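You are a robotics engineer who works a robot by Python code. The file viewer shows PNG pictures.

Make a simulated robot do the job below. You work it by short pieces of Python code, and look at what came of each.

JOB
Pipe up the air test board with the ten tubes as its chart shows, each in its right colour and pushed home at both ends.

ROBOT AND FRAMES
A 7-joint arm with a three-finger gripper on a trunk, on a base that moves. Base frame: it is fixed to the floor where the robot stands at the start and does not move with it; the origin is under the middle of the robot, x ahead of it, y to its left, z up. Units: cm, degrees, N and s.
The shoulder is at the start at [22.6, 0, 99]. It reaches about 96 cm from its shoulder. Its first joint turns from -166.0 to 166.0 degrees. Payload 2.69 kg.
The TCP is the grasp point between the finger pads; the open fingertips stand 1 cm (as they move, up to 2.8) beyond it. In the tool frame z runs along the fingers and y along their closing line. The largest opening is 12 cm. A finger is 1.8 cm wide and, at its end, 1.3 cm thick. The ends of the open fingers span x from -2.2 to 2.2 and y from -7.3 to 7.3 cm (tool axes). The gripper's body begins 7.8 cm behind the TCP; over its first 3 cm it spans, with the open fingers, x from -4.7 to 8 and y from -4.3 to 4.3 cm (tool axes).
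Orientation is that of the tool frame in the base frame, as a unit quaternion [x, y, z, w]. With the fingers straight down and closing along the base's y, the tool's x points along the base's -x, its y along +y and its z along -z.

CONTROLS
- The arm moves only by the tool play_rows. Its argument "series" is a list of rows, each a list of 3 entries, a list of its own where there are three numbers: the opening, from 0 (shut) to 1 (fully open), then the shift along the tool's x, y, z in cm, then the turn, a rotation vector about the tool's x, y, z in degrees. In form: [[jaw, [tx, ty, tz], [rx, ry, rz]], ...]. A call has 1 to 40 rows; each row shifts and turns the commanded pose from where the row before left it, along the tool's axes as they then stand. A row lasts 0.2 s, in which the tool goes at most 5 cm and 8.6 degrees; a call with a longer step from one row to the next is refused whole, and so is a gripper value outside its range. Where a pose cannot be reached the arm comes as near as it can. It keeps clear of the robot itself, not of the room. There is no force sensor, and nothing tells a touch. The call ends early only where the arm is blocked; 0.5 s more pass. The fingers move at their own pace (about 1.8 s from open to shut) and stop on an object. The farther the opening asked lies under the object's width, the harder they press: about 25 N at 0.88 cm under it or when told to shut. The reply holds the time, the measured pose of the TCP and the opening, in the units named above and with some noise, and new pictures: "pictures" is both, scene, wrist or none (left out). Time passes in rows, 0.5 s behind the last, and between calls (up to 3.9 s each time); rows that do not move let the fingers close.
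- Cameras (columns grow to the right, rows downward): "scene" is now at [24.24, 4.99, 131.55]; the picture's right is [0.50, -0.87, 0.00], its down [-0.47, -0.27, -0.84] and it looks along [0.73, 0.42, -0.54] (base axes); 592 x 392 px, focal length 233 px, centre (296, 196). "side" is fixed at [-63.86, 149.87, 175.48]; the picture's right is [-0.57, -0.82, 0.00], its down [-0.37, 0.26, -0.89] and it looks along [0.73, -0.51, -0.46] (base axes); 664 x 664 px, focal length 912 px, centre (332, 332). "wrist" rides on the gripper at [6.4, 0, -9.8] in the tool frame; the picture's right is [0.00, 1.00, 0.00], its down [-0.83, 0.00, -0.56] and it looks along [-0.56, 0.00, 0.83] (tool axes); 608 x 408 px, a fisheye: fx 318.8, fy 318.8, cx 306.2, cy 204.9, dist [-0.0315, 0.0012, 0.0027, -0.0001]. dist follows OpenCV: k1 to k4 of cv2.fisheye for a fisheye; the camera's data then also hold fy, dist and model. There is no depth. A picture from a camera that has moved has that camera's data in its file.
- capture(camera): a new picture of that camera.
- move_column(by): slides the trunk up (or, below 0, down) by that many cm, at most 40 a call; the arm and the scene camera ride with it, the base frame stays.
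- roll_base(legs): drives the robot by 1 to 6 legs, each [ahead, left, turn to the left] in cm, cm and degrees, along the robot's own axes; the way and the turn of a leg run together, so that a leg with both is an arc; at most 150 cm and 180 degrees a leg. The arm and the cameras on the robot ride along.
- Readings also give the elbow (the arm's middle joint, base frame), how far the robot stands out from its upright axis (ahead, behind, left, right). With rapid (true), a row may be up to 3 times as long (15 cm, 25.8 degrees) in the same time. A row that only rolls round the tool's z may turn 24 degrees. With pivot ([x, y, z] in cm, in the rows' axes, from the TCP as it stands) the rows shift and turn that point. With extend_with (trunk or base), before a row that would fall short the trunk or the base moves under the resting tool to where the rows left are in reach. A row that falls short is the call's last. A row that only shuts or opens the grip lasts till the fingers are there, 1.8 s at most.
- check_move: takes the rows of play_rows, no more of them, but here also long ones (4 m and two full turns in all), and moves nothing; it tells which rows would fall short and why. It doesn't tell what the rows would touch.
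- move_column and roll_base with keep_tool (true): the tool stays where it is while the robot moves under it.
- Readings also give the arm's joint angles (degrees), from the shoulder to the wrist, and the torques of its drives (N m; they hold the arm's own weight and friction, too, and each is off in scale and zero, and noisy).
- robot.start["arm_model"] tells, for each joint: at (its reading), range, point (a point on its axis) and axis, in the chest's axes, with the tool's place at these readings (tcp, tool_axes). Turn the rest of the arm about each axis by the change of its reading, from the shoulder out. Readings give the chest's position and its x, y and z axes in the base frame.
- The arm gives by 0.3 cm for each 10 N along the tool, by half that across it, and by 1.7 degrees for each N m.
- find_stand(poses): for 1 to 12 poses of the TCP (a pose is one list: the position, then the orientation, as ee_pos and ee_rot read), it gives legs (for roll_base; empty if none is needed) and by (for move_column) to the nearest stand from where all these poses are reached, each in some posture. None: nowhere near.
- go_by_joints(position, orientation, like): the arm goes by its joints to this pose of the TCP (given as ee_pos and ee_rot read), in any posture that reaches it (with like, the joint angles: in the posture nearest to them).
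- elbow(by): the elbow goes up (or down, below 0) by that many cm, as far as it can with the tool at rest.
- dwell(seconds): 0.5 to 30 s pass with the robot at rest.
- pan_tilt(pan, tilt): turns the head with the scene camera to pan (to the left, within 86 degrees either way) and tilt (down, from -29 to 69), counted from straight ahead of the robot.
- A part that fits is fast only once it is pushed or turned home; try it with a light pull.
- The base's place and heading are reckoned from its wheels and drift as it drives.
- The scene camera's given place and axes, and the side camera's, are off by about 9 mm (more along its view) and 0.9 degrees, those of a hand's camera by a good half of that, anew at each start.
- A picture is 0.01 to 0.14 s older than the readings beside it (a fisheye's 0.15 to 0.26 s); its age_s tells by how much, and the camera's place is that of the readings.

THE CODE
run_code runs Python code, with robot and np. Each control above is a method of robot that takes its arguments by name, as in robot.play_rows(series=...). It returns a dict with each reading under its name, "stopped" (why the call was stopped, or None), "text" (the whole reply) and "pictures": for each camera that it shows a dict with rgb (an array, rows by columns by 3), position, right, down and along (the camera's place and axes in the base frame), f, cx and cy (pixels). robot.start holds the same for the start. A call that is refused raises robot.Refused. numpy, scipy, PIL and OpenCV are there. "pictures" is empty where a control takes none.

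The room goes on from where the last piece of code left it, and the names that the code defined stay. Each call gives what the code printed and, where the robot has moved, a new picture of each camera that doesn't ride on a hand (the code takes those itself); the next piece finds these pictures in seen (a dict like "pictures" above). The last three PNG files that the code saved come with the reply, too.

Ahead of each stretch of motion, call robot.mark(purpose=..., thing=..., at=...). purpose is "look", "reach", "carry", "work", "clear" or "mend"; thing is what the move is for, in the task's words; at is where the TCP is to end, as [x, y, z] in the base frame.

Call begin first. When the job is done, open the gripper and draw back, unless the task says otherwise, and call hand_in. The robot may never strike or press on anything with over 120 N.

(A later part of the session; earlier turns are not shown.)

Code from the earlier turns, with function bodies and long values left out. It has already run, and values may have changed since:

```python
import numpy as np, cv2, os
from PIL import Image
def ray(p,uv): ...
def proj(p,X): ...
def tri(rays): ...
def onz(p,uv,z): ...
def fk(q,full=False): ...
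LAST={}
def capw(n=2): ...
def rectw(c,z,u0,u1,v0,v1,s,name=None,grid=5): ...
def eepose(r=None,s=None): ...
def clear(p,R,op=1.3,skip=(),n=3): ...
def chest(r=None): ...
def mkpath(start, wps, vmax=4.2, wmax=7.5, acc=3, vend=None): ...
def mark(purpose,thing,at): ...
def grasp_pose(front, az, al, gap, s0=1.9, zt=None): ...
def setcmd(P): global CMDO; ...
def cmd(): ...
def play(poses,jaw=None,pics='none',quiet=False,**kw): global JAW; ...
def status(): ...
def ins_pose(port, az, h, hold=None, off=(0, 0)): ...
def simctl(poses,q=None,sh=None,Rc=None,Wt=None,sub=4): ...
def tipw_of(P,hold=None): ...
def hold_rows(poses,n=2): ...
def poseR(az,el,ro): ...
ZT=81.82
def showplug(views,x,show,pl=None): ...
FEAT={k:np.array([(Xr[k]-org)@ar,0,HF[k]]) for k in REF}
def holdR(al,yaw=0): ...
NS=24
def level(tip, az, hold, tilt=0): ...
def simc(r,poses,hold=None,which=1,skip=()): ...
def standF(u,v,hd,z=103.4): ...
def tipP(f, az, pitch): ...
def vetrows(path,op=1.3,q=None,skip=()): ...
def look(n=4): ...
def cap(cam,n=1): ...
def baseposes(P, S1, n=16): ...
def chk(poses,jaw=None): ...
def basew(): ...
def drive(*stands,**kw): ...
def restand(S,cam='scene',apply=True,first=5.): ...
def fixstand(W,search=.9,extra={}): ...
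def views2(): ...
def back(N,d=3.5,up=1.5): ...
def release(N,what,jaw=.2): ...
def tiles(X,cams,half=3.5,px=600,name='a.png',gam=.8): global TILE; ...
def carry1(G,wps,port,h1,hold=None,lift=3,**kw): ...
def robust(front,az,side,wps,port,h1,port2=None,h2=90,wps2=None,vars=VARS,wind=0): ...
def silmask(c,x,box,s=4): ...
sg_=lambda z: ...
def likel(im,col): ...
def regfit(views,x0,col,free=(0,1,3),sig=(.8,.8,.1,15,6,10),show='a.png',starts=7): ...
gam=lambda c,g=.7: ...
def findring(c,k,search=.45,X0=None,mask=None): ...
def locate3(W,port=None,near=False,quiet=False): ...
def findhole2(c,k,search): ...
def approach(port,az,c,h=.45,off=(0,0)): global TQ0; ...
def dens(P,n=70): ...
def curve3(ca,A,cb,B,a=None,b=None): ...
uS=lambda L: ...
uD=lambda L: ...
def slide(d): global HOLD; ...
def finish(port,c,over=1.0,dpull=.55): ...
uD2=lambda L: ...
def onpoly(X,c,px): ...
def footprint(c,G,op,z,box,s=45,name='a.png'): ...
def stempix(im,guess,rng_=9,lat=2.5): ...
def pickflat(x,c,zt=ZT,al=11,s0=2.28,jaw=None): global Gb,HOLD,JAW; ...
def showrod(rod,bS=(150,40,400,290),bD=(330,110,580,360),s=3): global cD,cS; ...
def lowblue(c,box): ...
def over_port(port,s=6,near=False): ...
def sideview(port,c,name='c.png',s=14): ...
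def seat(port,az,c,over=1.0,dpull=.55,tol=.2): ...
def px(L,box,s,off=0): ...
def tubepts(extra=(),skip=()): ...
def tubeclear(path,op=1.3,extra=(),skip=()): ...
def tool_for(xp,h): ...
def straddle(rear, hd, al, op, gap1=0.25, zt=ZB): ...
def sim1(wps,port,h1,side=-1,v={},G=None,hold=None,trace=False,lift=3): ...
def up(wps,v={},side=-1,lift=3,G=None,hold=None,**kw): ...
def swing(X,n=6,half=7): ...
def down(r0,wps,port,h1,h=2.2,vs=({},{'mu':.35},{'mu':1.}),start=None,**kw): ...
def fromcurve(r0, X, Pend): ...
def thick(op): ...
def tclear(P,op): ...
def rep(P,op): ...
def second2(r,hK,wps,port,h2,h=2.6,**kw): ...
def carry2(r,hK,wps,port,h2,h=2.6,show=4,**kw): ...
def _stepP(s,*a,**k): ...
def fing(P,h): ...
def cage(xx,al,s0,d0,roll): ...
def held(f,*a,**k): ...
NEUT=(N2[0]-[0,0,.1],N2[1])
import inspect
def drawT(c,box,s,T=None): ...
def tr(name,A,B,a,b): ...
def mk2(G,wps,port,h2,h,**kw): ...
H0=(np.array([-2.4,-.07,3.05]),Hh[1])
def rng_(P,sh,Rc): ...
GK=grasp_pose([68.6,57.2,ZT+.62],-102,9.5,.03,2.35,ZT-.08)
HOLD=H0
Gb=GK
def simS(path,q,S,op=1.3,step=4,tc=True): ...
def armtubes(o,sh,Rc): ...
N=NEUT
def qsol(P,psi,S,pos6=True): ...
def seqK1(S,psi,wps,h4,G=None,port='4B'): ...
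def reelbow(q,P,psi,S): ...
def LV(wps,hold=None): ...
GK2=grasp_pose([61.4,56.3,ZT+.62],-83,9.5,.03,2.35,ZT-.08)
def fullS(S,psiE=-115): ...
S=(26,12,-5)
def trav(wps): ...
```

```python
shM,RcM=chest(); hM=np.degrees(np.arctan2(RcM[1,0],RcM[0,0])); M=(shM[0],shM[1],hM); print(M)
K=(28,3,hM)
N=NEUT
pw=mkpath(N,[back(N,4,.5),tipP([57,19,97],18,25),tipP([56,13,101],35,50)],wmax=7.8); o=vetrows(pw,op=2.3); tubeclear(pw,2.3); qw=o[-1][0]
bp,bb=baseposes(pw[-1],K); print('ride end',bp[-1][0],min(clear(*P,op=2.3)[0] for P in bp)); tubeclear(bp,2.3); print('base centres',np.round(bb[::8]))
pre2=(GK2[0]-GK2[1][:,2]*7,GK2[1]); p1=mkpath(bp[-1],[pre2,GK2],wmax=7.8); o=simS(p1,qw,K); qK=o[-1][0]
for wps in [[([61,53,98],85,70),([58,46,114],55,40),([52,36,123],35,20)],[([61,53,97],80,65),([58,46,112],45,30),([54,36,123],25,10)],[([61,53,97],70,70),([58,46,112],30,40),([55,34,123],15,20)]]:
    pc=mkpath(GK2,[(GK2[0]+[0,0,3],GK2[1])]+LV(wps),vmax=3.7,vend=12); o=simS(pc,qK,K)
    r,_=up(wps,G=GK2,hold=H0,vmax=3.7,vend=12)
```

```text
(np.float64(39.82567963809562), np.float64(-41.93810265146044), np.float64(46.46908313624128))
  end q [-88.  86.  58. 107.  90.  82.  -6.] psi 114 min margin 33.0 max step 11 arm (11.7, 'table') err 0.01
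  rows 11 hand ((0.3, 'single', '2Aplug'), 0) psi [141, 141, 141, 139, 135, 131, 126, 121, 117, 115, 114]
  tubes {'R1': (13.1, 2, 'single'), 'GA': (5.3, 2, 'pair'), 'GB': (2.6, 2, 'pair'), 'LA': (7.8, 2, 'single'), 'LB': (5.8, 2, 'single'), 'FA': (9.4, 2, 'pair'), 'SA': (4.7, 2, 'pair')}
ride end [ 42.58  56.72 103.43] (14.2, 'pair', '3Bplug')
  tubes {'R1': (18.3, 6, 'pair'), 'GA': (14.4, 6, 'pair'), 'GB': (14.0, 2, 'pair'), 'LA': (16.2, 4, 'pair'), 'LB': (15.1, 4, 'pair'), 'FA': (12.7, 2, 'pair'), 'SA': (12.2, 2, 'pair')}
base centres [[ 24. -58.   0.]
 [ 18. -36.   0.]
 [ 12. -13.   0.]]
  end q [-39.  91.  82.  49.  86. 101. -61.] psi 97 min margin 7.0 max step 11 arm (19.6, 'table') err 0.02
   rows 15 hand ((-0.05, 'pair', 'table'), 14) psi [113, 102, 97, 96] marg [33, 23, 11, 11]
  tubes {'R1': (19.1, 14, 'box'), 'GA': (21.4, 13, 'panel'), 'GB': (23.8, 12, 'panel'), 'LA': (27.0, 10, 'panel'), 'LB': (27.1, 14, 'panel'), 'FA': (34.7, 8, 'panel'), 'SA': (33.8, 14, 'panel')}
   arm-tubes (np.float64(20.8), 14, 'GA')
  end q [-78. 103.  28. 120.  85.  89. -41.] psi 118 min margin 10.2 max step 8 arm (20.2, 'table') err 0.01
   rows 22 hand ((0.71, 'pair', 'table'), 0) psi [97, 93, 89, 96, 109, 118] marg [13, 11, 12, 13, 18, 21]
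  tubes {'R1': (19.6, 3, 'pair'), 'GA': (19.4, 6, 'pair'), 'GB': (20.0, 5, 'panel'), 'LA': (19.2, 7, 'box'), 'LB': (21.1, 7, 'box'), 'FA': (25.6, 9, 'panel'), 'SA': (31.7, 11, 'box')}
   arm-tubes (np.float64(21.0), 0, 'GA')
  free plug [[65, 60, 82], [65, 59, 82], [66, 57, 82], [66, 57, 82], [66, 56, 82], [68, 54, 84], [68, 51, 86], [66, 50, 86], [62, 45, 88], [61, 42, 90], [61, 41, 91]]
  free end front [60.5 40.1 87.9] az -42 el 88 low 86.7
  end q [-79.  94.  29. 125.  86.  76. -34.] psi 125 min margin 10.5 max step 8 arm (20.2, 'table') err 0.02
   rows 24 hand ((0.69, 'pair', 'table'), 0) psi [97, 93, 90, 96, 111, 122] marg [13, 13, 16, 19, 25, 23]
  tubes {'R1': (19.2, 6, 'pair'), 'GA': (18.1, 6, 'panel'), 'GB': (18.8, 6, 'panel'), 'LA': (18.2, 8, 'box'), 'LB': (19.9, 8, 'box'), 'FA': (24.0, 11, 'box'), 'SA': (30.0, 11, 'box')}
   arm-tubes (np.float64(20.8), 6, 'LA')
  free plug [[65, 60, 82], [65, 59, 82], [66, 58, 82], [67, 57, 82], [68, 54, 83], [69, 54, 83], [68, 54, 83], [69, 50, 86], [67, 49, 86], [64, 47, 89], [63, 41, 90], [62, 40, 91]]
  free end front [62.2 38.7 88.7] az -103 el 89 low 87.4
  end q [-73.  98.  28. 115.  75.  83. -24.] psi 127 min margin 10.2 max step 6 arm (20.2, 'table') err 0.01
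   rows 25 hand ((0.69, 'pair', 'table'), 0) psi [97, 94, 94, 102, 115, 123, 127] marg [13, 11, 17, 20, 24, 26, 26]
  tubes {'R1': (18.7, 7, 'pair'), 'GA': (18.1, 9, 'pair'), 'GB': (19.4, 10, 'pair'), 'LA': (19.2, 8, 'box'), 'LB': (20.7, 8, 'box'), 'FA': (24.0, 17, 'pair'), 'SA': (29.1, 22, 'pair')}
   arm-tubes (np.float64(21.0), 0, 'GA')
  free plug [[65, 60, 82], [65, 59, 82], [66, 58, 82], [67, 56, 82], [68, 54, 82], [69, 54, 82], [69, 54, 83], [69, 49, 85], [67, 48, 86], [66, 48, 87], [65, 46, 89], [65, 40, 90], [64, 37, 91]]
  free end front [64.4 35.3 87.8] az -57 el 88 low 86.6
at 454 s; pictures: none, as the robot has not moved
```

```python
t=chk([N]+pw); print(t)
if 'every' in t:
    release(N,'blue tube end in 2A',.19)
    mark('clear','blue tube end in 2A',pw[-1][0]); play(pw,.2)
    mark('reach','first loose black tube',GK2[0]); r=drive(K)
    restand(cap('scene',3)); setcmd(eepose()); print(chest()[0],basew()); status()
    cS,cD=views2(); rectw(cS,ZT+.6,54,84,48,86,22,'a.png')
```

```text
every row is in reach
t 457.5 tcp [ 54.41  12.03 103.41] err [-0.    0.25 -0.02] rot err [ 0.04 -0.1   0.05] open 2.32 
   q [-87.3, 84.4, 57.5, 106.2, 90.7, 83.1, -5.8] psi 115 cz 103.48 tq [0.06, 15.59, -10.72, 0.8, 0.08, -1.15, -0.15]
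legs [[24.6, 39.5, -0.2]]
stand [-1.31  1.17 -0.52] was [-1.48  1.69 -0.21] ch0:0.82(0.0,0.1) ch3:0.92(0.0,0.0) ch4:0.89(0.0,0.0) ch6:0.93(0.0,0.0) ch7:0.92(0.0,0.0) ch8:0.91(0.0,0.0) labS:0.93(0.0,0.3) s_nl:0.82(0.2,0.0) s_nr:0.71(0.0,-0.1) s_fr:0.74(-0.2,0.0)
[ 28.65   3.63 103.48] (array([ 12.66, -12.58,   0.  ]), np.float64(45.67862880804605))
t 461.2 tcp [ 43.99  57.31 103.38] err [0. 0. 0.] rot err [ 0. -0.  0.] open 2.32 
   q [-87.3, 84.3, 57.5, 106.2, 90.7, 83.1, -5.7] psi 116 cz 103.48 tq [-0.64, 16.26, -10.34, 0.93, 0.28, -1.2, -0.22]
at 461 s; pictures: scene, side, a.png
```

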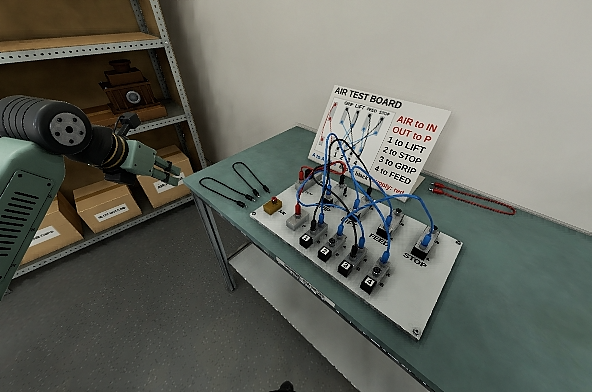

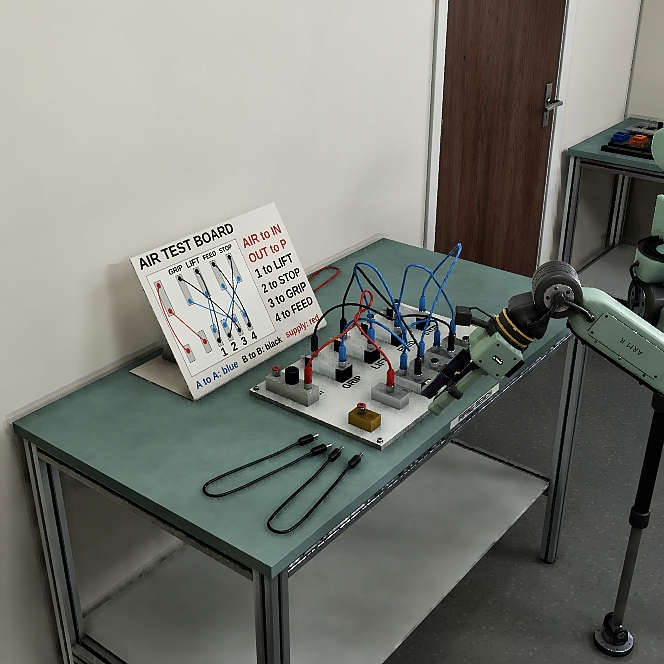

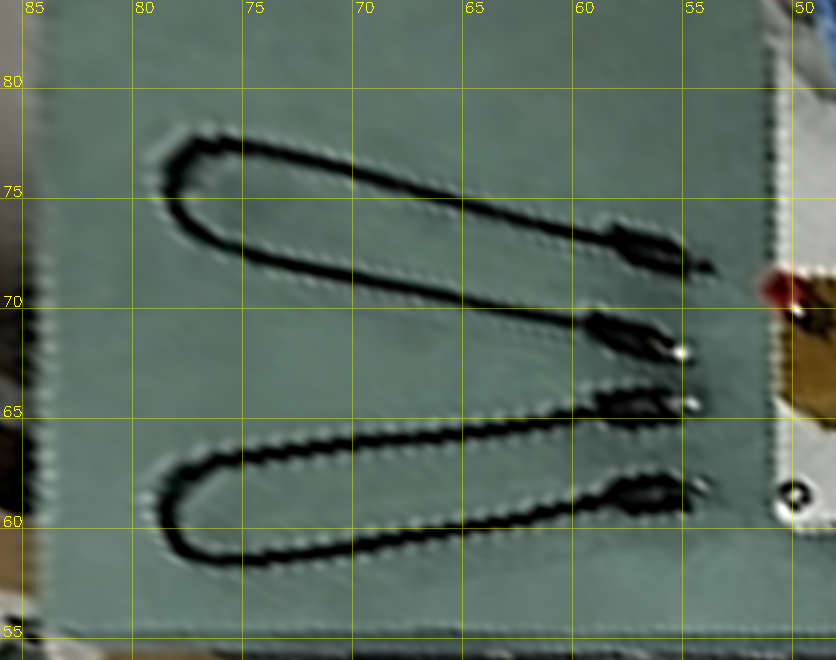

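```python
xg=np.array([61.6,55.6,ZT+.62,-84,0,0.]); G=grasp_pose(xg[:3],-84,9.5,.03,2.35,ZT-.08); pre=(G[0]-G[1][:,2]*7,G[1])
path=mkpath(cmd(),[tipP([57,58,96],70,80),pre],wmax=7.8); o=vetrows(path,op=2.6); tubeclear(path); t=chk(path); print(t)
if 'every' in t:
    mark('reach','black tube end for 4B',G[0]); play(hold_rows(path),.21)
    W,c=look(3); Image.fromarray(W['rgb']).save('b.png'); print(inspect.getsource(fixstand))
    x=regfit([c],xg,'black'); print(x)
```

```text
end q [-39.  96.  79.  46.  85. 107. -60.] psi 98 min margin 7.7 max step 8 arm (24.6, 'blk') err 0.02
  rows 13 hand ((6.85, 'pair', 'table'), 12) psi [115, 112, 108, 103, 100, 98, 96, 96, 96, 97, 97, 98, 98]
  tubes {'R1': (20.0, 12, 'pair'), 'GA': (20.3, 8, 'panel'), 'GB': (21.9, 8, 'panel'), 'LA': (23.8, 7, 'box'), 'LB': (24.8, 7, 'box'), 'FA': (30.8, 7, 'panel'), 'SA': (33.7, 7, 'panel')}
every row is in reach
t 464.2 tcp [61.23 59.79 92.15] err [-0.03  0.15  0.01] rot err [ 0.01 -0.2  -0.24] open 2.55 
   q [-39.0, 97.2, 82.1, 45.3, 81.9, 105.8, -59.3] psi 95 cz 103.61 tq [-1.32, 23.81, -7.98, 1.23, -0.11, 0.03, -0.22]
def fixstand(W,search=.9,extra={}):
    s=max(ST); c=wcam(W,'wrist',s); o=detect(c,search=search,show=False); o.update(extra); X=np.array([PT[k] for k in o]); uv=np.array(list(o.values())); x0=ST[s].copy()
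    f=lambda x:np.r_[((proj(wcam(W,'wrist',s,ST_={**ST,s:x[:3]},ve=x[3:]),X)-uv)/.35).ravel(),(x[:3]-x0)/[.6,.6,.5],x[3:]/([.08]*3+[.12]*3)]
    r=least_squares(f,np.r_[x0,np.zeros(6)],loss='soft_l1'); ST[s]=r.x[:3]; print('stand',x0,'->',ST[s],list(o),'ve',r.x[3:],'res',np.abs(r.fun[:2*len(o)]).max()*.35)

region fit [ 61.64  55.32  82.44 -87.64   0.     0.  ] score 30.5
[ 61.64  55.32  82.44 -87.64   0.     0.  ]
at 464 s; pictures: scene, side, b.png, a.png
```

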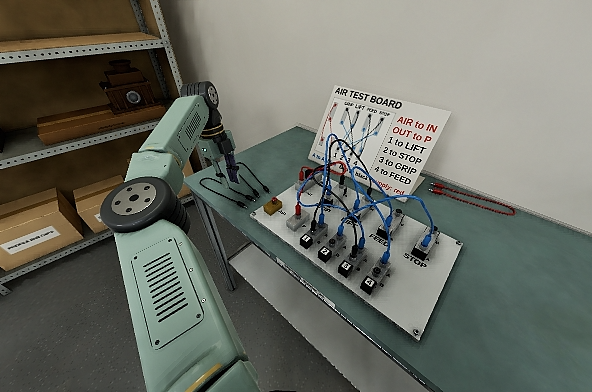

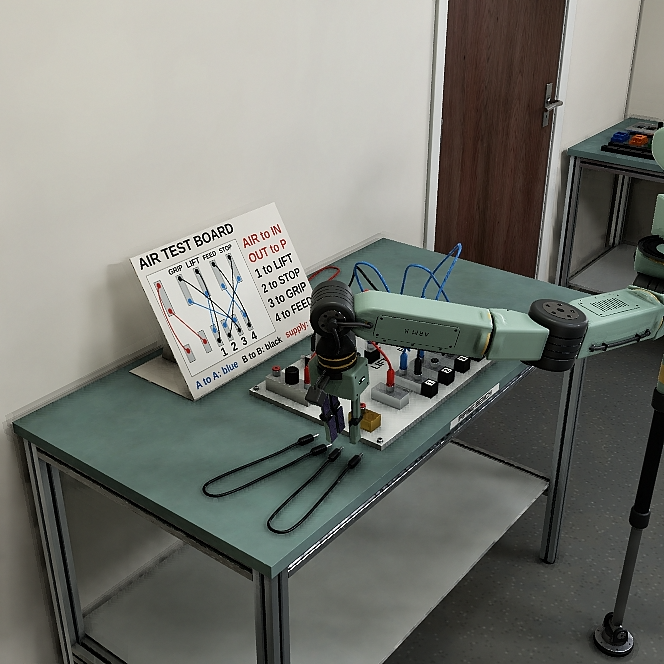

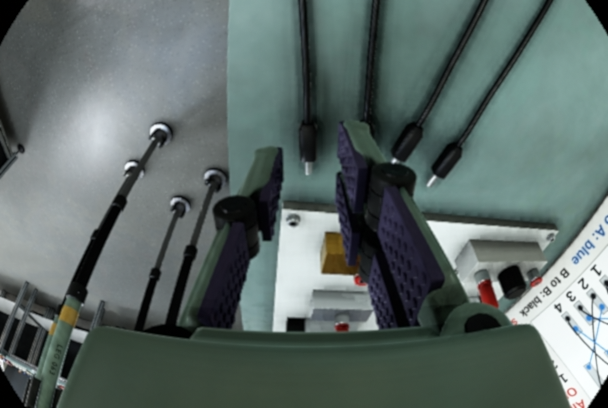

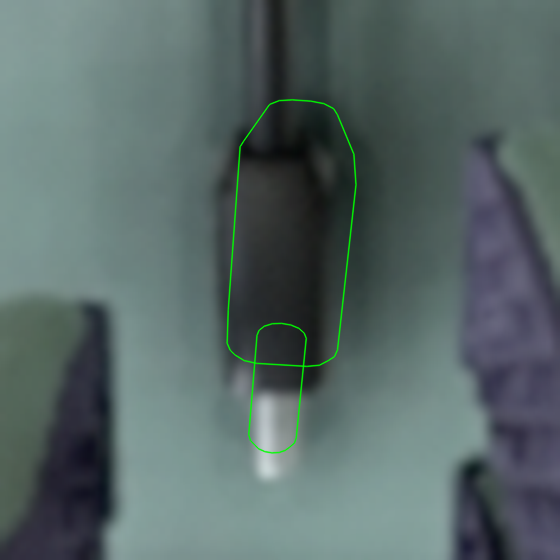

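```python
print(FEAT)
def blackfit(c,x0,zc=ZT+.62):
    # plug pose from the bright stem and the dark sleeve's axis
    Rp=poseR(*x0[3:]); ob=stempix(c['rgb'],proj(c,x0[:3]+Rp@FEAT['front']),12); x=x0.copy(); x[2]=zc
    x[:3]=onz(c,ob['front'],zc+.59)-Rp@FEAT['front']; return x,ob
x1,ob=blackfit(c,np.r_[x[:3],-83,0,0]); print(x1,ob); showplug([c],x1,'a.png')
```

```text
{'tip': array([1.48, 0.  , 0.24]), 'front': array([0.05, 0.  , 0.59]), 'rim': array([-2.88,  0.  ,  0.36])}
[ 61.77  54.99  82.44 -83.     0.     0.  ] {'front': array([310.09, 161.62]), 'tip': array([310.09, 174.37])}
at 464 s; pictures: a.png
```

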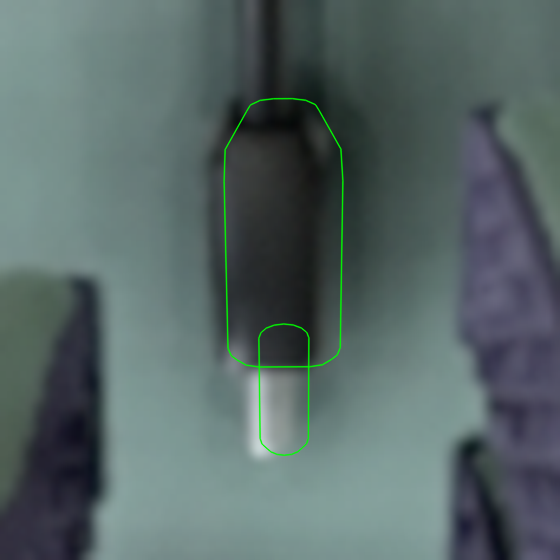

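```python
x1[3]=-80; x1[0]-=.08; showplug([c],x1,'b.png')
xa,cb=pickflat(x1,c,zt=ZT-.08,al=9.5,s0=2.35); print(HOLD[0])
```

```text
grasp [61.31 57.75 85.23] [(-0.05, 'pair', 'table'), (5.43, 'pair', 'board'), (6.23, 'pair', 'screws')]
t 466.3 tcp [61.15 57.97 85.28] err [-0.16  0.22  0.05] rot err [ 0.03  0.13 -0.01] open 2.55 
   q [-44.4, 91.5, 83.9, 57.9, 83.2, 99.5, -69.0] psi 95 cz 103.61 tq [-1.31, 22.15, -9.13, 1.56, -0.16, 0.05, -0.1]
in hand: front [-2.34 -0.08  3.28] lean 9.4 yaw 0.1 s0 2.30
moved [-0.1  -0.02]
shift [-0.01  0.05  0.  ]
t 467.3 tcp [61.15 57.97 85.27] err [-0.16  0.22  0.04] rot err [ 0.03  0.13 -0.01] open 1.31 
   q [-44.4, 91.5, 83.9, 57.9, 83.2, 99.5, -69.0] psi 95 cz 103.61 tq [-1.1, 22.32, -9.3, 0.94, -0.15, 0.11, -0.19]
hold [-2.31 -0.17  3.27 10.28  0.28] +- [0.05 0.02 0.07 0.6  1.  ] res [ 0.02 -1.36 -0.03  1.53  1.24  0.09 -0.29]
[-2.31 -0.17  3.27]
at 467 s; pictures: scene, side, b.png, a.png
```

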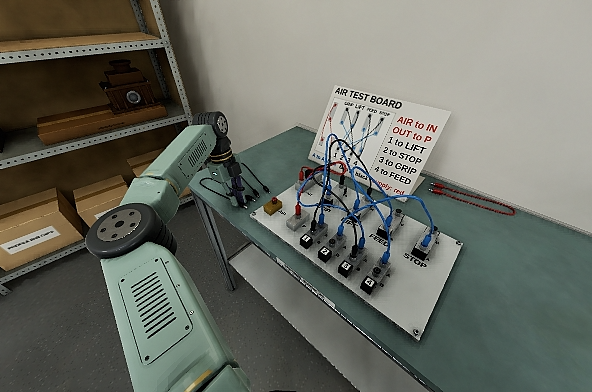

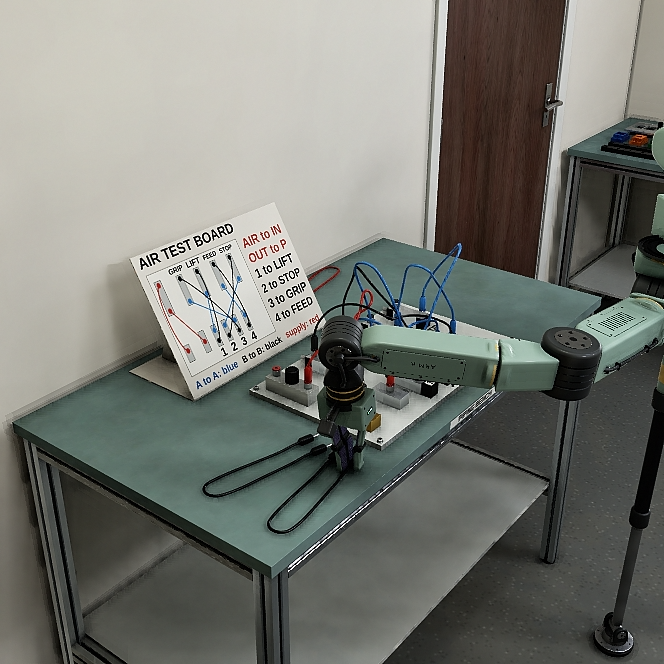

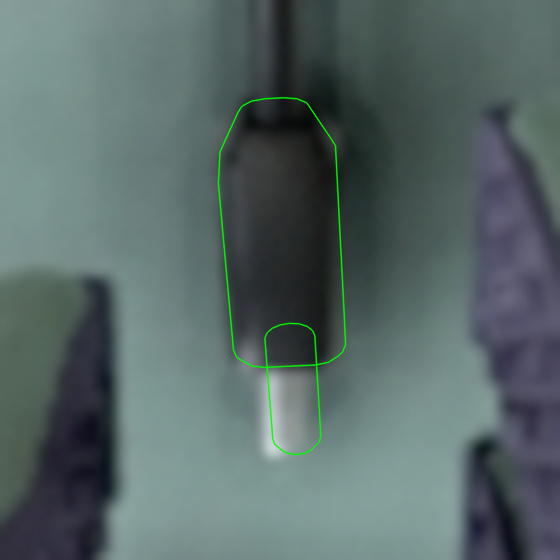

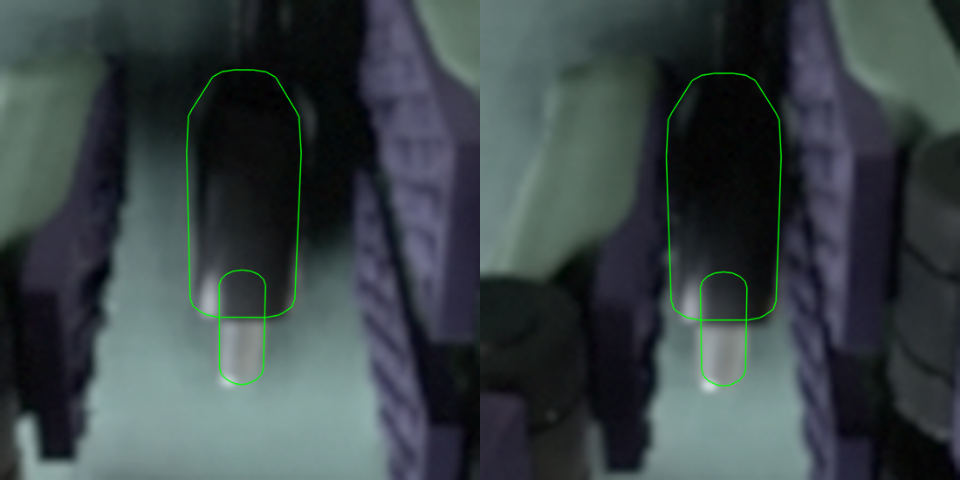

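```python
HOLD=(HOLD[0],holdR(9.6,.3)); slide(.12)
wU=[([61,56,98],85,70),([57,54,114],55,40),([51,42,125],32,15)]
pU=mkpath(Gb,[(Gb[0]+[0,0,3],Gb[1])]+LV(wU,HOLD),vmax=3.7,vend=12); o=vetrows(pU); print(chk(pU)); qU=o[-1][0]
rU,_=up(wU,vmax=3.7,vend=12)
M2=(33,-43,46.)
bp,bb=baseposes(pU[-1],M2); print('ride end',tipw_of(bp[-1])[0],'base',np.round(bb[::8])); r=rU.copy(); r.log=[]; simc(r,bp,HOLD); print([np.round(X[NS]).astype(int).tolist() for X in r.log[::2]]); rM=r
for h4,wD in [(25,[([62,-16,124],28,12),([68,-21,118],25,10),([70,-18,108],25,10),([67,-3,97],25,5)]),(45,[([62,-16,124],32,12),([68,-21,118],35,10),([70,-18,108],40,10),([67,-3,97],45,5)])]:
    r4,pD=down(rM,wD,'4B',h4,vs=({},{'mu':.5}),start=bp[-1],vmax=3.5); o=simS(pD,qU,M2); print(np.round(r4.pts()[:NS+1:2]).astype(int).tolist())
```

```text
HOLD [-2.24 -0.17  3.17]
  end q [-84. 100.  30. 115.  83.  79. -29.] psi 122 min margin 10.6 max step 5 arm (20.4, 'blk') err 0.01
  rows 23 hand ((0.71, 'pair', 'table'), 0) psi [95, 94, 91, 89, 88, 91, 97, 105, 112, 117, 121, 122]
every row is in reach
  free plug [[65, 59, 82], [65, 58, 82], [66, 58, 82], [66, 57, 82], [66, 57, 82], [67, 57, 83], [66, 57, 86], [63, 55, 87], [61, 52, 90], [60, 49, 92], [60, 47, 93], [59, 46, 93]]
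  free end front [59.2 45.2 90.4] az -105 el 89 low 89.1
ride end [ 55.56  -4.76 125.  ] base [[ 13. -13.   0.]
 [ 15. -36.   0.]
 [ 17. -59.   0.]]
[[60, 43, 93], [60, 37, 93], [61, 31, 93], [61, 26, 93], [62, 20, 93], [62, 14, 93], [63, 8, 93], [64, 2, 93]]
   {} free end front [66.7 -9.  82.4] az -125 el 0 (6.31, 'single', 'screws') (-97, -4) apex [82. 10. 85.] leg [73. -1. 83.]
   {'mu': 0.5} free end front [ 76.  -14.1  82.4] az -83 el 0 (7.26, 'cam', 'SAplug') (-109, -2) apex [81.  9. 84.] leg [76. -4. 83.]
  end q [-91.  79.  93. 116. 122.  13. -21.] psi 98 min margin 0.5 max step 7 arm (17.6, 'table') err 0.89
   rows 23 hand ((2.55, 'pair', '4Aplug'), 22) psi [122, 107, 86, 97, 106, 101] marg [24, 18, 6, 1, 8, 26]
  tubes {'R1': (23.1, 22, 'single'), 'GA': (6.3, 22, 'single'), 'GB': (4.7, 22, 'single'), 'LA': (17.2, 22, 'single'), 'LB': (16.5, 22, 'single'), 'FA': (3.2, 22, 'pair'), 'SA': (7.9, 19, 'pair')}
   arm-tubes (np.float64(24.0), 22, 'FA')
[[66, 11, 90], [68, 10, 93], [71, 10, 93], [75, 10, 92], [78, 10, 90], [81, 10, 88], [82, 10, 85], [80, 7, 83], [77, 5, 83], [75, 2, 83], [73, -1, 83], [70, -4, 83], [68, -7, 82]]
   {} free end front [70.2 -9.6 82.4] az -116 el 0 (4.84, 'cam', 'SAplug') (-94, -25) apex [82. 11. 85.] leg [75. -1. 83.]
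   {'mu': 0.5} free end front [ 75.6 -12.5  82.4] az -85 el 0 (5.83, 'cam', 'SAplug') (-105, -19) apex [82. 10. 85.] leg [76. -2. 83.]
  end q [-86.  61.  86. 127. 164.  45. -48.] psi 118 min margin 0.1 max step 15 arm (12.8, 'table') err 2.10
   rows 23 hand ((1.94, 'pair', '4Aplug'), 22) psi [122, 102, 66, 70, 91, 117] marg [24, 16, 4, 1, 1, 0]
  tubes {'R1': (23.5, 22, 'pair'), 'GA': (6.9, 22, 'single'), 'GB': (5.1, 22, 'single'), 'LA': (17.6, 22, 'single'), 'LB': (16.8, 22, 'single'), 'FA': (2.6, 22, 'pair'), 'SA': (7.5, 19, 'pair')}
   arm-tubes (np.float64(23.3), 22, 'FA')
[[66, 11, 90], [68, 10, 93], [71, 10, 93], [75, 10, 92], [78, 11, 90], [81, 12, 88], [82, 11, 85], [81, 9, 83], [79, 6, 83], [77, 3, 83], [75, -1, 83], [73, -4, 83], [71, -7, 82]]
at 467 s; pictures: scene, side
```

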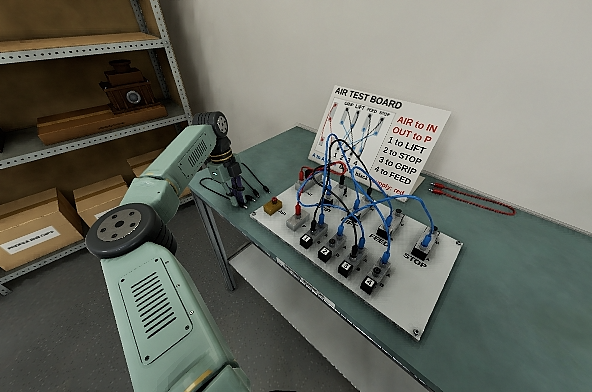

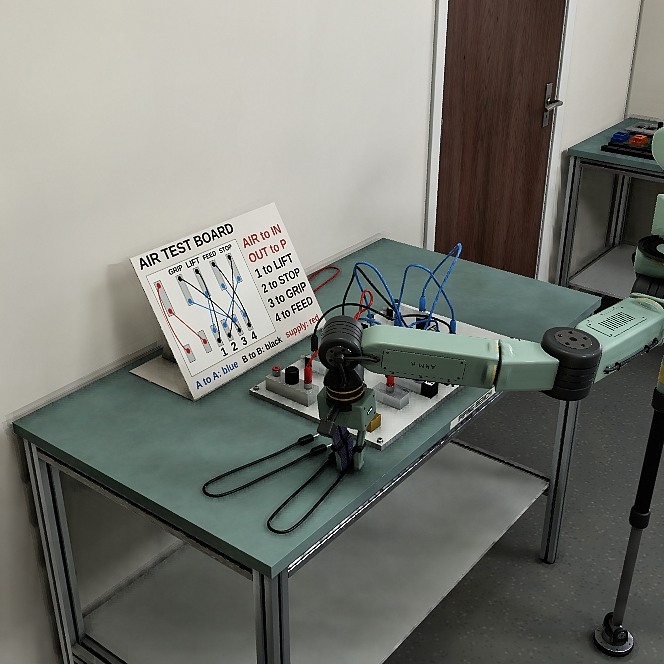

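```python
for M2 in [(33,-43,46.),(33,-48,46.)]:
  bp,bb=baseposes(pU[-1],M2); r=rU.copy(); r.log=[]; simc(r,bp,HOLD); rM=r; print(M2,tipw_of(bp[-1])[0])
  for h4,wD in [(15,[([63,-12,123],18,15),([68,-14,115],10,20),([69,-11,106],10,15),([66,0,96],13,5)]),(15,[([64,-12,123],15,20),([71,-16,115],5,30),([71,-12,106],5,25),([66,0,96],10,10)])]:
    r4,pD=down(rM,wD,'4B',h4,vs=({},{'mu':.5}),start=bp[-1],vmax=3.5); o=simS(pD,qU,M2); print(np.round(r4.pts()[:NS+1:2]).astype(int).tolist())
```

```text
(33, -43, 46.0) [ 55.56  -4.76 125.  ]
   {} free end front [61.4 -8.8 82.6] az -142 el -0 (3.52, 'single', 'screws') (-80, 3) apex [83.  2. 86.] leg [70. -3. 83.]
   {'mu': 0.5} free end front [ 73.8 -16.3  82.4] az -87 el -0 (9.77, 'cam', 'SAplug') (-74, 40) apex [84.  2. 91.] leg [76. -7. 83.]
  end q [-84.  51.  68. 108.  91.  44.  30.] psi 133 min margin 13.5 max step 7 arm (16.4, 'table') err 0.02
   rows 20 hand ((2.75, 'pair', '4Aplug'), 19) psi [122, 117, 114, 124, 132] marg [24, 25, 17, 15, 30]
  tubes {'R1': (22.9, 19, 'single'), 'GA': (6.1, 19, 'single'), 'GB': (4.6, 19, 'single'), 'LA': (17.1, 19, 'single'), 'LB': (16.5, 19, 'single'), 'FA': (3.5, 19, 'pair'), 'SA': (8.3, 16, 'pair')}
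   arm-tubes (np.float64(23.2), 19, 'GB')
[[66, 11, 90], [68, 10, 92], [72, 9, 92], [75, 7, 91], [78, 6, 90], [81, 4, 88], [83, 2, 86], [80, 1, 84], [77, 0, 83], [73, -2, 83], [70, -3, 83], [67, -5, 83], [64, -7, 83]]
   {} free end front [ 62.6 -11.1  82.5] az -131 el -0 (5.8, 'single', 'screws') (-92, -13) apex [82.  3. 86.] leg [70. -4. 83.]
   {'mu': 0.5} free end front [ 76.9 -18.   82.4] az -79 el -0 (10.62, 'cam', 'SAplug') (-67, 34) apex [84.  3. 90.] leg [77. -8. 83.]
  end q [-83.  50.  67. 108.  91.  45.  30.] psi 134 min margin 19.5 max step 7 arm (16.3, 'table') err 0.02
   rows 21 hand ((2.75, 'pair', '4Aplug'), 20) psi [122, 115, 106, 117, 129, 134] marg [24, 21, 24, 20, 26, 39]
  tubes {'R1': (22.9, 20, 'single'), 'GA': (6.1, 20, 'single'), 'GB': (4.6, 20, 'single'), 'LA': (17.1, 20, 'single'), 'LB': (16.5, 20, 'single'), 'FA': (3.5, 20, 'pair'), 'SA': (8.1, 17, 'pair')}
   arm-tubes (np.float64(23.2), 20, 'GB')
[[66, 11, 90], [68, 10, 93], [71, 9, 93], [74, 7, 92], [77, 5, 91], [80, 5, 89], [82, 3, 86], [79, 2, 84], [76, 0, 83], [73, -2, 83], [70, -4, 83], [67, -6, 83], [65, -9, 82]]
(33, -48, 46.0) [ 55.56  -9.76 125.  ]
   {} free end front [62.4 -9.6 82.5] az -136 el -0 (4.47, 'single', 'screws') (-94, -5) apex [82.  3. 88.] leg [70. -3. 83.]
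   {'mu': 0.5} free end front [ 73.1 -16.2  82.4] az -90 el -0 (9.72, 'cam', 'SAplug') (-74, 40) apex [84.  2. 91.] leg [76. -6. 83.]
  end q [-77.  52.  60.  98.  87.  48.  38.] psi 137 min margin 21.3 max step 7 arm (16.1, 'table') err 0.02
   rows 19 hand ((2.75, 'pair', '4Aplug'), 18) psi [122, 119, 119, 130, 136] marg [24, 28, 22, 26, 45]
  tubes {'R1': (22.9, 18, 'single'), 'GA': (6.1, 18, 'single'), 'GB': (4.6, 18, 'single'), 'LA': (17.1, 18, 'single'), 'LB': (16.5, 18, 'single'), 'FA': (3.5, 18, 'pair'), 'SA': (8.3, 15, 'pair')}
   arm-tubes (np.float64(23.2), 18, 'GB')
[[66, 11, 90], [68, 10, 93], [71, 9, 94], [74, 7, 93], [77, 5, 92], [80, 4, 90], [82, 3, 88], [80, 2, 85], [77, 0, 84], [73, -1, 84], [70, -3, 83], [67, -5, 83], [64, -8, 83]]
   {} free end front [ 62.6 -11.1  82.5] az -131 el -0 (5.78, 'single', 'screws') (-92, -13) apex [82.  3. 86.] leg [70. -4. 83.]
   {'mu': 0.5} free end front [ 76.9 -17.8  82.4] az -78 el -0 (10.54, 'cam', 'SAplug') (-69, 35) apex [84.  3. 90.] leg [77. -8. 83.]
  end q [-76.  51.  60.  98.  87.  48.  38.] psi 137 min margin 22.1 max step 6 arm (16.1, 'table') err 0.02
   rows 21 hand ((2.75, 'pair', '4Aplug'), 20) psi [122, 117, 111, 121, 132, 137] marg [24, 23, 29, 29, 37, 49]
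  tubes {'R1': (22.9, 20, 'single'), 'GA': (6.1, 20, 'single'), 'GB': (4.6, 20, 'single'), 'LA': (17.1, 20, 'single'), 'LB': (16.5, 20, 'single'), 'FA': (3.5, 20, 'pair'), 'SA': (8.2, 16, 'pair')}
   arm-tubes (np.float64(23.2), 20, 'GB')
[[66, 11, 90], [68, 10, 93], [71, 9, 93], [74, 7, 92], [77, 5, 91], [80, 5, 89], [82, 3, 86], [79, 2, 84], [76, 0, 83], [73, -2, 83], [70, -4, 83], [67, -6, 83], [65, -9, 82]]
at 467 s; pictures: none, as the robot has not moved
```

```python
mark('carry','black tube end to 4B',ins_pose('4B',18,-1.5)[0]); play(hold_rows(pU,1),0)
showrod(rU,bS=(60,20,340,260),bD=(280,200,560,440),s=3)
W,c=look(1); Image.fromarray(W['rgb']).save('b.png')
```

```text
t 472.4 tcp [ 49.81  41.1  129.99] err [0.04 0.09 0.19] rot err [ 0.32 -0.02  0.03] open 1.31 
   q [-82.4, 98.8, 29.3, 115.1, 84.3, 81.2, -29.4] psi 125 cz 103.62 tq [-0.8, 13.16, -6.97, -2.81, 0.83, -1.45, -0.14]
free end front [59.2 45.2 90.4] az -105 el 89
at 474 s; pictures: scene, side, a.png, b.png
```

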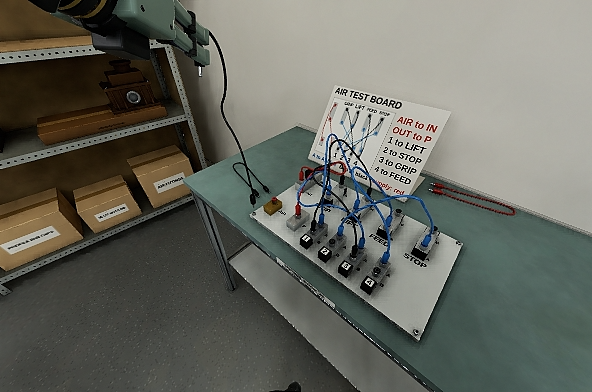

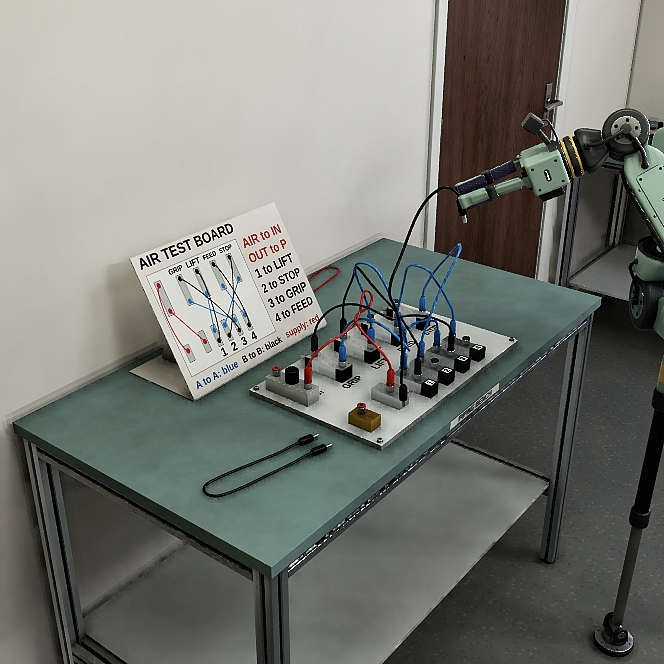

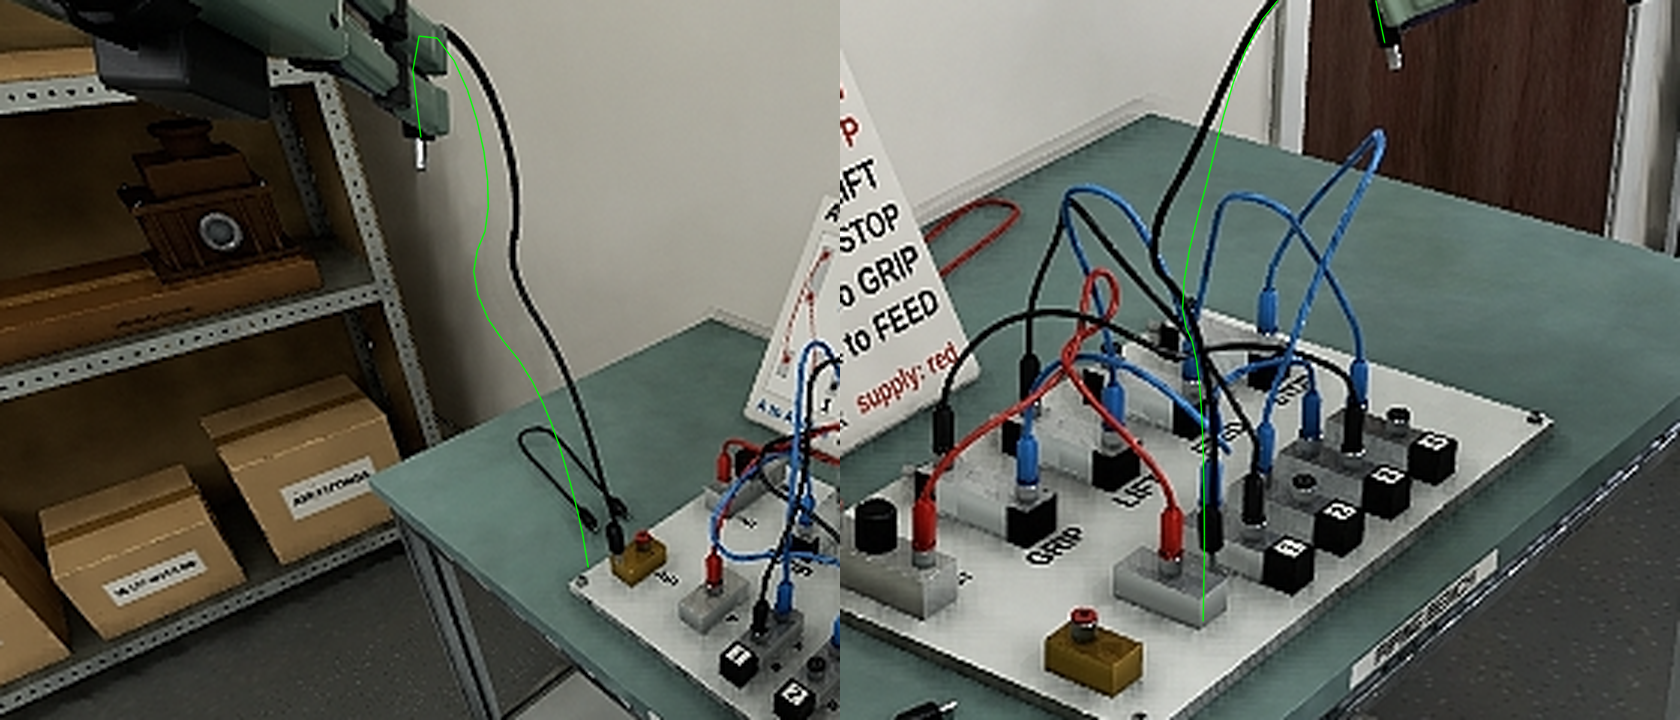

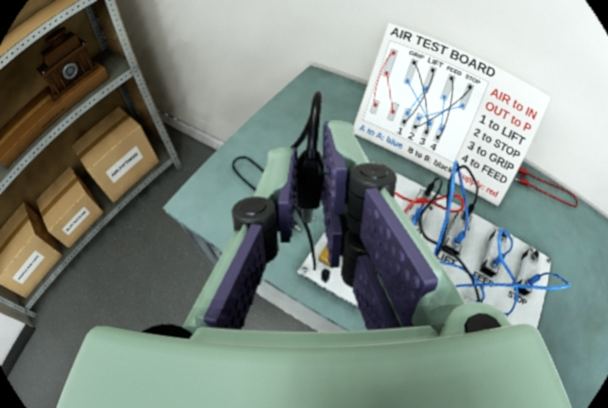

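```python
Xf=tri([ray(cS,px([(616,538)],(60,20),3)[0]),ray(cD,px([(1211,530)],(280,200),3,840)[0])]); print(Xf)
M2=(30,-45.5,45.7); qU=np.array(LAST['joint angles'])
bp,bb=baseposes(cmd(),M2); r=rU.copy(); r.log=[]; simc(r,bp,HOLD); rM=r; print(tipw_of(bp[-1])[0],np.round(bb[::8]))
wD=[([63,-13,123],16,20),([71,-16,115],6,30),([71,-12,106],6,25),([66,0,96],12,10)]
r4,pD=down(rM,wD,'4B',18,vs=({},{'mu':.5}),start=bp[-1],vmax=3.5); q=simS(pD+[ins_pose('4B',18,-1.5)],qU,M2)[-1][0]; N_=ins_pose('4B',18,-1.5)
for fe,az in [([65,-11],-128),([76,-17],-82)]:
    G=grasp_pose([*fe,ZT+.62],az,9.5,.03,2.35); p=mkpath(N_,[back(N_),tipP([62,0,96],35,40),(G[0]-G[1][:,2]*7,G[1]),G],wmax=7.8); qg=simS(p,q,M2)[-1][0]
    p=mkpath(G,[(G[0]+[0,0,3],G[1])]+LV([([76,-12,96],65,55),([86,-6,103],80,15),([88,8,97],88,3)])+[ins_pose('FB',88,2,H0),ins_pose('FB',88,-1.5,H0)]); simS(p,qg,M2)
```

```text
(array([60.72, 42.26, 93.49]), array([0.04, 0.04]))
[ 52.48  -7.17 125.  ] [[ 13. -13.   0.]
 [ 13. -37.   0.]
 [ 14. -62.   0.]]
   {} free end front [ 62.5 -10.9  82.5] az -132 el -0 (5.55, 'single', 'screws') (-93, -16) apex [82.  3. 86.] leg [70. -4. 83.]
   {'mu': 0.5} free end front [ 76.4 -17.9  82.5] az -81 el -0 (10.53, 'cam', 'SAplug') (-69, 30) apex [84.  3. 90.] leg [77. -8. 83.]
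  end q [-80.  49.  69. 103.  96.  40.  31.] psi 134 min margin 19.8 max step 6 arm (14.4, 'table') err 0.01
   rows 23 hand ((0.05, 'pair', '4B'), 22) psi [124, 116, 106, 114, 125, 132] marg [25, 22, 22, 27, 28, 41]
  tubes {'R1': (22.9, 21, 'single'), 'GA': (5.7, 22, 'single'), 'GB': (4.3, 22, 'single'), 'LA': (17.1, 22, 'single'), 'LB': (16.5, 21, 'single'), 'FA': (2.8, 22, 'pair'), 'SA': (8.2, 17, 'pair')}
   arm-tubes (np.float64(22.9), 22, 'GB')
  end q [-43.  84.  76.  89.  88. 109. -53.] psi 104 min margin 1.6 max step 18 arm (15.1, 'table') err 0.01
   rows 19 hand ((0.03, 'pair', 'table'), 18) psi [134, 126, 111, 105, 104] marg [43, 23, 24, 9, 4]
  tubes {'R1': (27.2, 2, 'single'), 'GA': (10.3, 2, 'single'), 'GB': (8.2, 2, 'single'), 'LA': (20.6, 2, 'single'), 'LB': (19.6, 2, 'single'), 'FA': (7.3, 2, 'single'), 'SA': (6.0, 15, 'cam')}
   arm-tubes (np.float64(8.6), 18, 'SA')
  end q [ -12.   92.  112.   55.  158.   81. -105.] psi 69 min margin 3.2 max step 6 arm (7.6, 'table') err 0.01
   rows 22 hand ((0.19, 'pair', 'FB'), 21) psi [104, 101, 90, 77, 71, 69] marg [5, 8, 13, 12, 15, 6]
  tubes {'R1': (17.3, 19, 'single'), 'GA': (15.1, 19, 'single'), 'GB': (17.2, 19, 'single'), 'LA': (10.5, 20, 'single'), 'LB': (8.9, 21, 'pair'), 'FA': (5.0, 20, 'single'), 'SA': (2.4, 20, 'box')}
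   arm-tubes (np.float64(8.8), 0, 'SA')
  end q [ -33.   80.   71.   86.   92.  106. -105.] psi 111 min margin 3.5 max step 17 arm (14.0, 'table') err 0.01
   rows 22 hand ((0.03, 'pair', 'table'), 21) psi [134, 125, 111, 106, 109, 111] marg [43, 24, 21, 10, 4, 9]
  tubes {'R1': (27.2, 2, 'single'), 'GA': (10.3, 2, 'single'), 'GB': (8.3, 2, 'single'), 'LA': (20.7, 2, 'single'), 'LB': (19.6, 2, 'single'), 'FA': (7.3, 2, 'single'), 'SA': (8.2, 17, 'cam')}
   arm-tubes (np.float64(12.4), 21, 'SA')
  end q [ -12.   91.  109.   55.  160.   81. -104.] psi 72 min margin 3.7 max step 6 arm (7.6, 'table') err 0.01
   rows 24 hand ((0.19, 'pair', 'FB'), 23) psi [111, 107, 99, 85, 75, 73] marg [9, 5, 10, 11, 15, 7]
  tubes {'R1': (17.4, 20, 'single'), 'GA': (15.1, 21, 'single'), 'GB': (17.2, 21, 'single'), 'LA': (10.5, 22, 'single'), 'LB': (8.9, 23, 'pair'), 'FA': (5.0, 22, 'single'), 'SA': (2.4, 22, 'box')}
   arm-tubes (np.float64(10.5), 22, 'SA')
at 474 s; pictures: none, as the robot has not moved
```

```python
r=drive((28.3,-31,45.7),(37,-44,45.7))
restand(cap('scene',3)); setcmd(eepose()); print(chest()[0],basew()); status()
cS,cD=views2(); tiles(np.array([64,-3,105.]),[cS,cD],26,700,'a.png')
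```

```text
legs [[-24.9, -24.1, 0.0], [-3.2, -15.3, 0.0]]
stand [-1.57  1.74  0.2 ] was [-1.31  1.17 -0.52] ch0:0.81(0.0,0.0) ch1:0.81(0.0,0.0) ch3:0.82(0.0,-0.1) ch4:0.76(0.0,0.0) ch5:0.74(0.0,0.1) ch6:0.85(0.0,-0.1) ch7:0.85(0.0,-0.1) ch8:0.81(-0.1,0.0) labF:0.71(0.1,0.2) labS:0.84(0.1,0.2) s_nr:0.76(0.3,-0.7)
[ 37.58 -44.57 103.66] (array([ 22.15, -60.79,   0.  ]), np.float64(46.200385600339835))
t 480.5 tcp [ 58.34  -6.87 129.79] err [0. 0. 0.] rot err [0. 0. 0.] open 1.31 
   q [-82.4, 98.7, 29.4, 115.1, 84.3, 81.3, -29.4] psi 125 cz 103.66 tq [0.18, 12.97, -7.32, -3.07, 0.79, -1.59, -0.16]
at 483 s; pictures: scene, side, a.png
```

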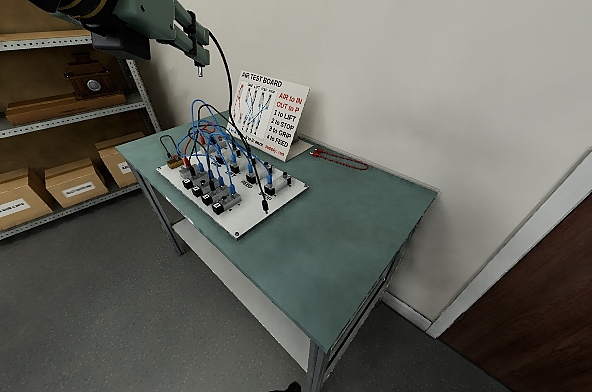

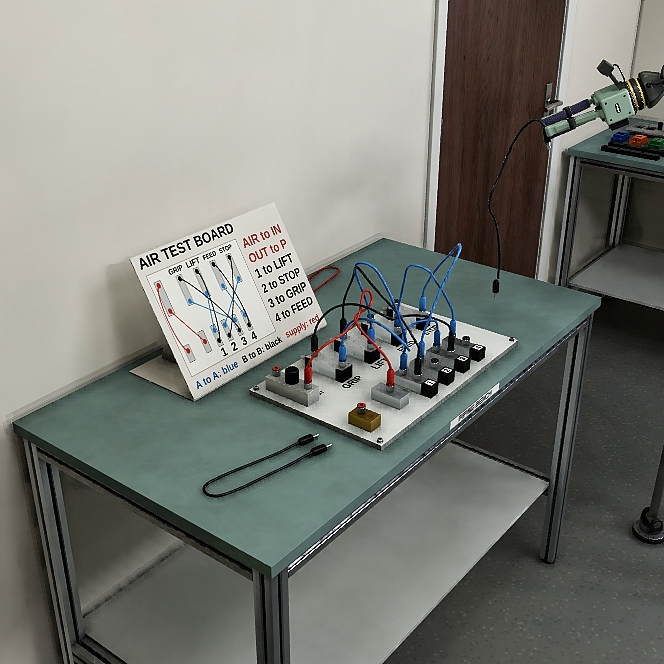

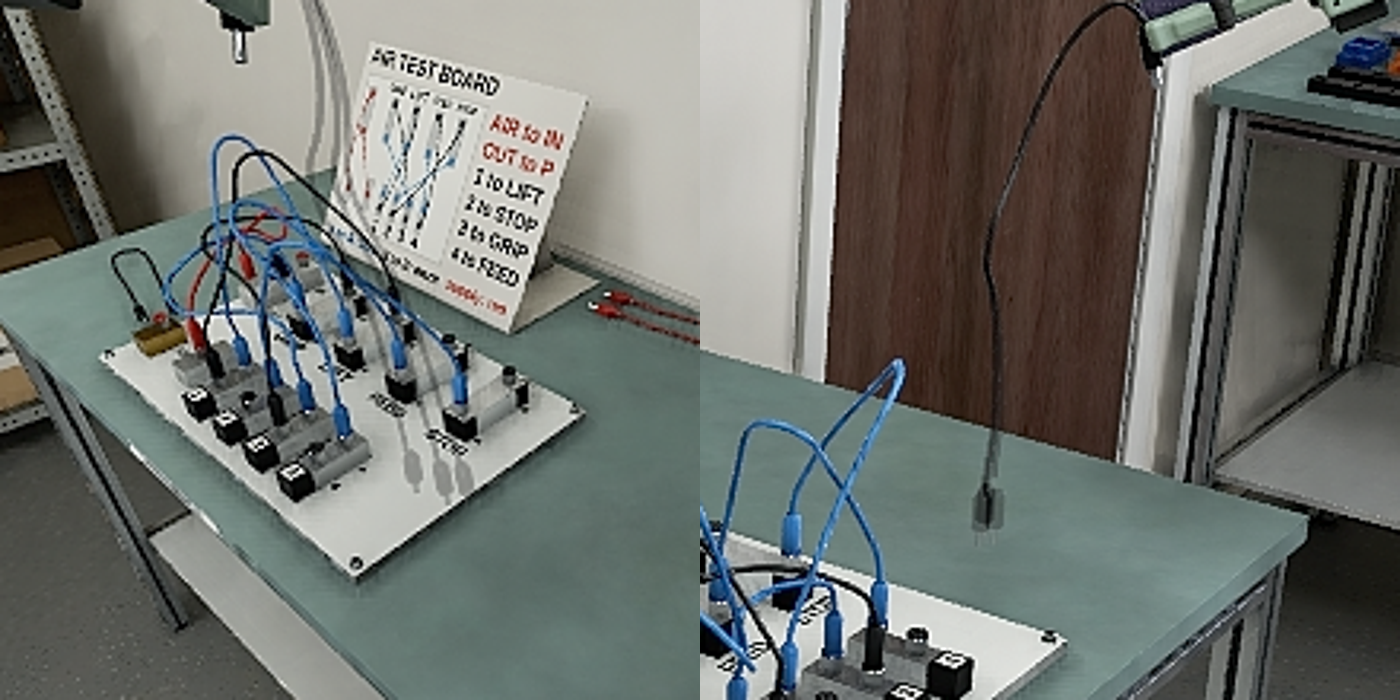

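```python
r=rU.copy(); r.log=[]; simc(r,mkpath(pU[-1],[cmd()]),HOLD); rM=r
wD=[([66,-13,123],17,20),([71,-17,115],6,32),([71,-13,106],6,27),([66,0,96],13,10)]
r4,pD=down(rM,wD,'4B',18,vs=({},{'mu':.5}),start=cmd(),vmax=3.3,vend=5); o=vetrows(pD); tubeclear(pD); t=chk(pD); print(t)
if 'every' in t and min(x[2] for x in o)>8:
    play(hold_rows(pD),0); W=capw(3); fixstand(W); setcmd((cmd()[0]+(eepose()[0]-cmd()[0]),cmd()[1])) if 0 else None
    Image.fromarray(W['rgb']).resize((1216,816),Image.BICUBIC).save('b.png'); showrod(r4,bS=(170,100,370,280),bD=(360,220,560,400),s=4)
```

```text
{} free end front [ 62.6 -11.   82.5] az -131 el -0 (5.72, 'single', 'screws') (-93, -16) apex [82.  3. 86.] leg [70. -4. 83.]
   {'mu': 0.5} free end front [ 77.6 -18.2  82.4] az -78 el -0 (10.72, 'cam', 'SAplug') (-66, 29) apex [84.  3. 90.] leg [78. -8. 83.]
  end q [-85.  45.  61. 109.  93.  52.  33.] psi 141 min margin 18.3 max step 6 arm (15.3, 'table') err 0.01
  rows 23 hand ((2.69, 'pair', '4Aplug'), 22) psi [124, 124, 119, 112, 112, 116, 123, 129, 135, 139, 141, 141]
  tubes {'R1': (22.9, 22, 'single'), 'GA': (6.1, 22, 'single'), 'GB': (4.6, 22, 'single'), 'LA': (17.2, 22, 'single'), 'LB': (16.5, 22, 'single'), 'FA': (3.4, 22, 'pair'), 'SA': (8.0, 17, 'pair')}
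every row is in reach
t 491.9 tcp [63.22  9.62 93.43] err [ 0.05 -0.1   0.07] rot err [-0.13 -0.15  0.12] open 1.31 
   q [-85.7, 45.5, 61.7, 109.0, 92.9, 51.4, 32.3] psi 141 cz 103.79 tq [-1.06, 14.22, -8.03, 7.23, -0.65, -1.65, -0.2]
Traceback (most recent call last):
  File "code329", line 5, in <module>
    play(hold_rows(pD),0); W=capw(3); fixstand(W); setcmd((cmd()[0]+(eepose()[0]-cmd()[0]),cmd()[1])) if 0 else None
                                      ~~~~~~~~^^^
  File "code116", line 4, in fixstand
    r=least_squares(f,np.r_[x0,np.zeros(6)],loss='soft_l1'); ST[s]=r.x[:3]; print('stand',x0,'->',ST[s],list(o),'ve',r.x[3:],'res',np.abs(r.fun[:2*len(o)]).max()*.35)
  File "code116", line 3, in <lambda>
    f=lambda x:np.r_[((proj(wcam(W,'wrist',s,ST_={**ST,s:x[:3]},ve=x[3:]),X)-uv)/.35).ravel(),(x[:3]-x0)/[.6,.6,.5],x[3:]/([.08]*3+[.12]*3)]
                       ~~~~^^^^^^^^^^^^^^^^^^^^^^^^^^^^^^^^^^^^^^^^^^^^^^^^^
  File "code3", line 19, in proj
    X=np.asarray(X,float); c=(X-p['position'])@camR(p)
                              ~^~~~~~~~~~~~~~
ValueError: operands could not be broadcast together with shapes (0,) (3,)
at 492 s; pictures: scene, side
```

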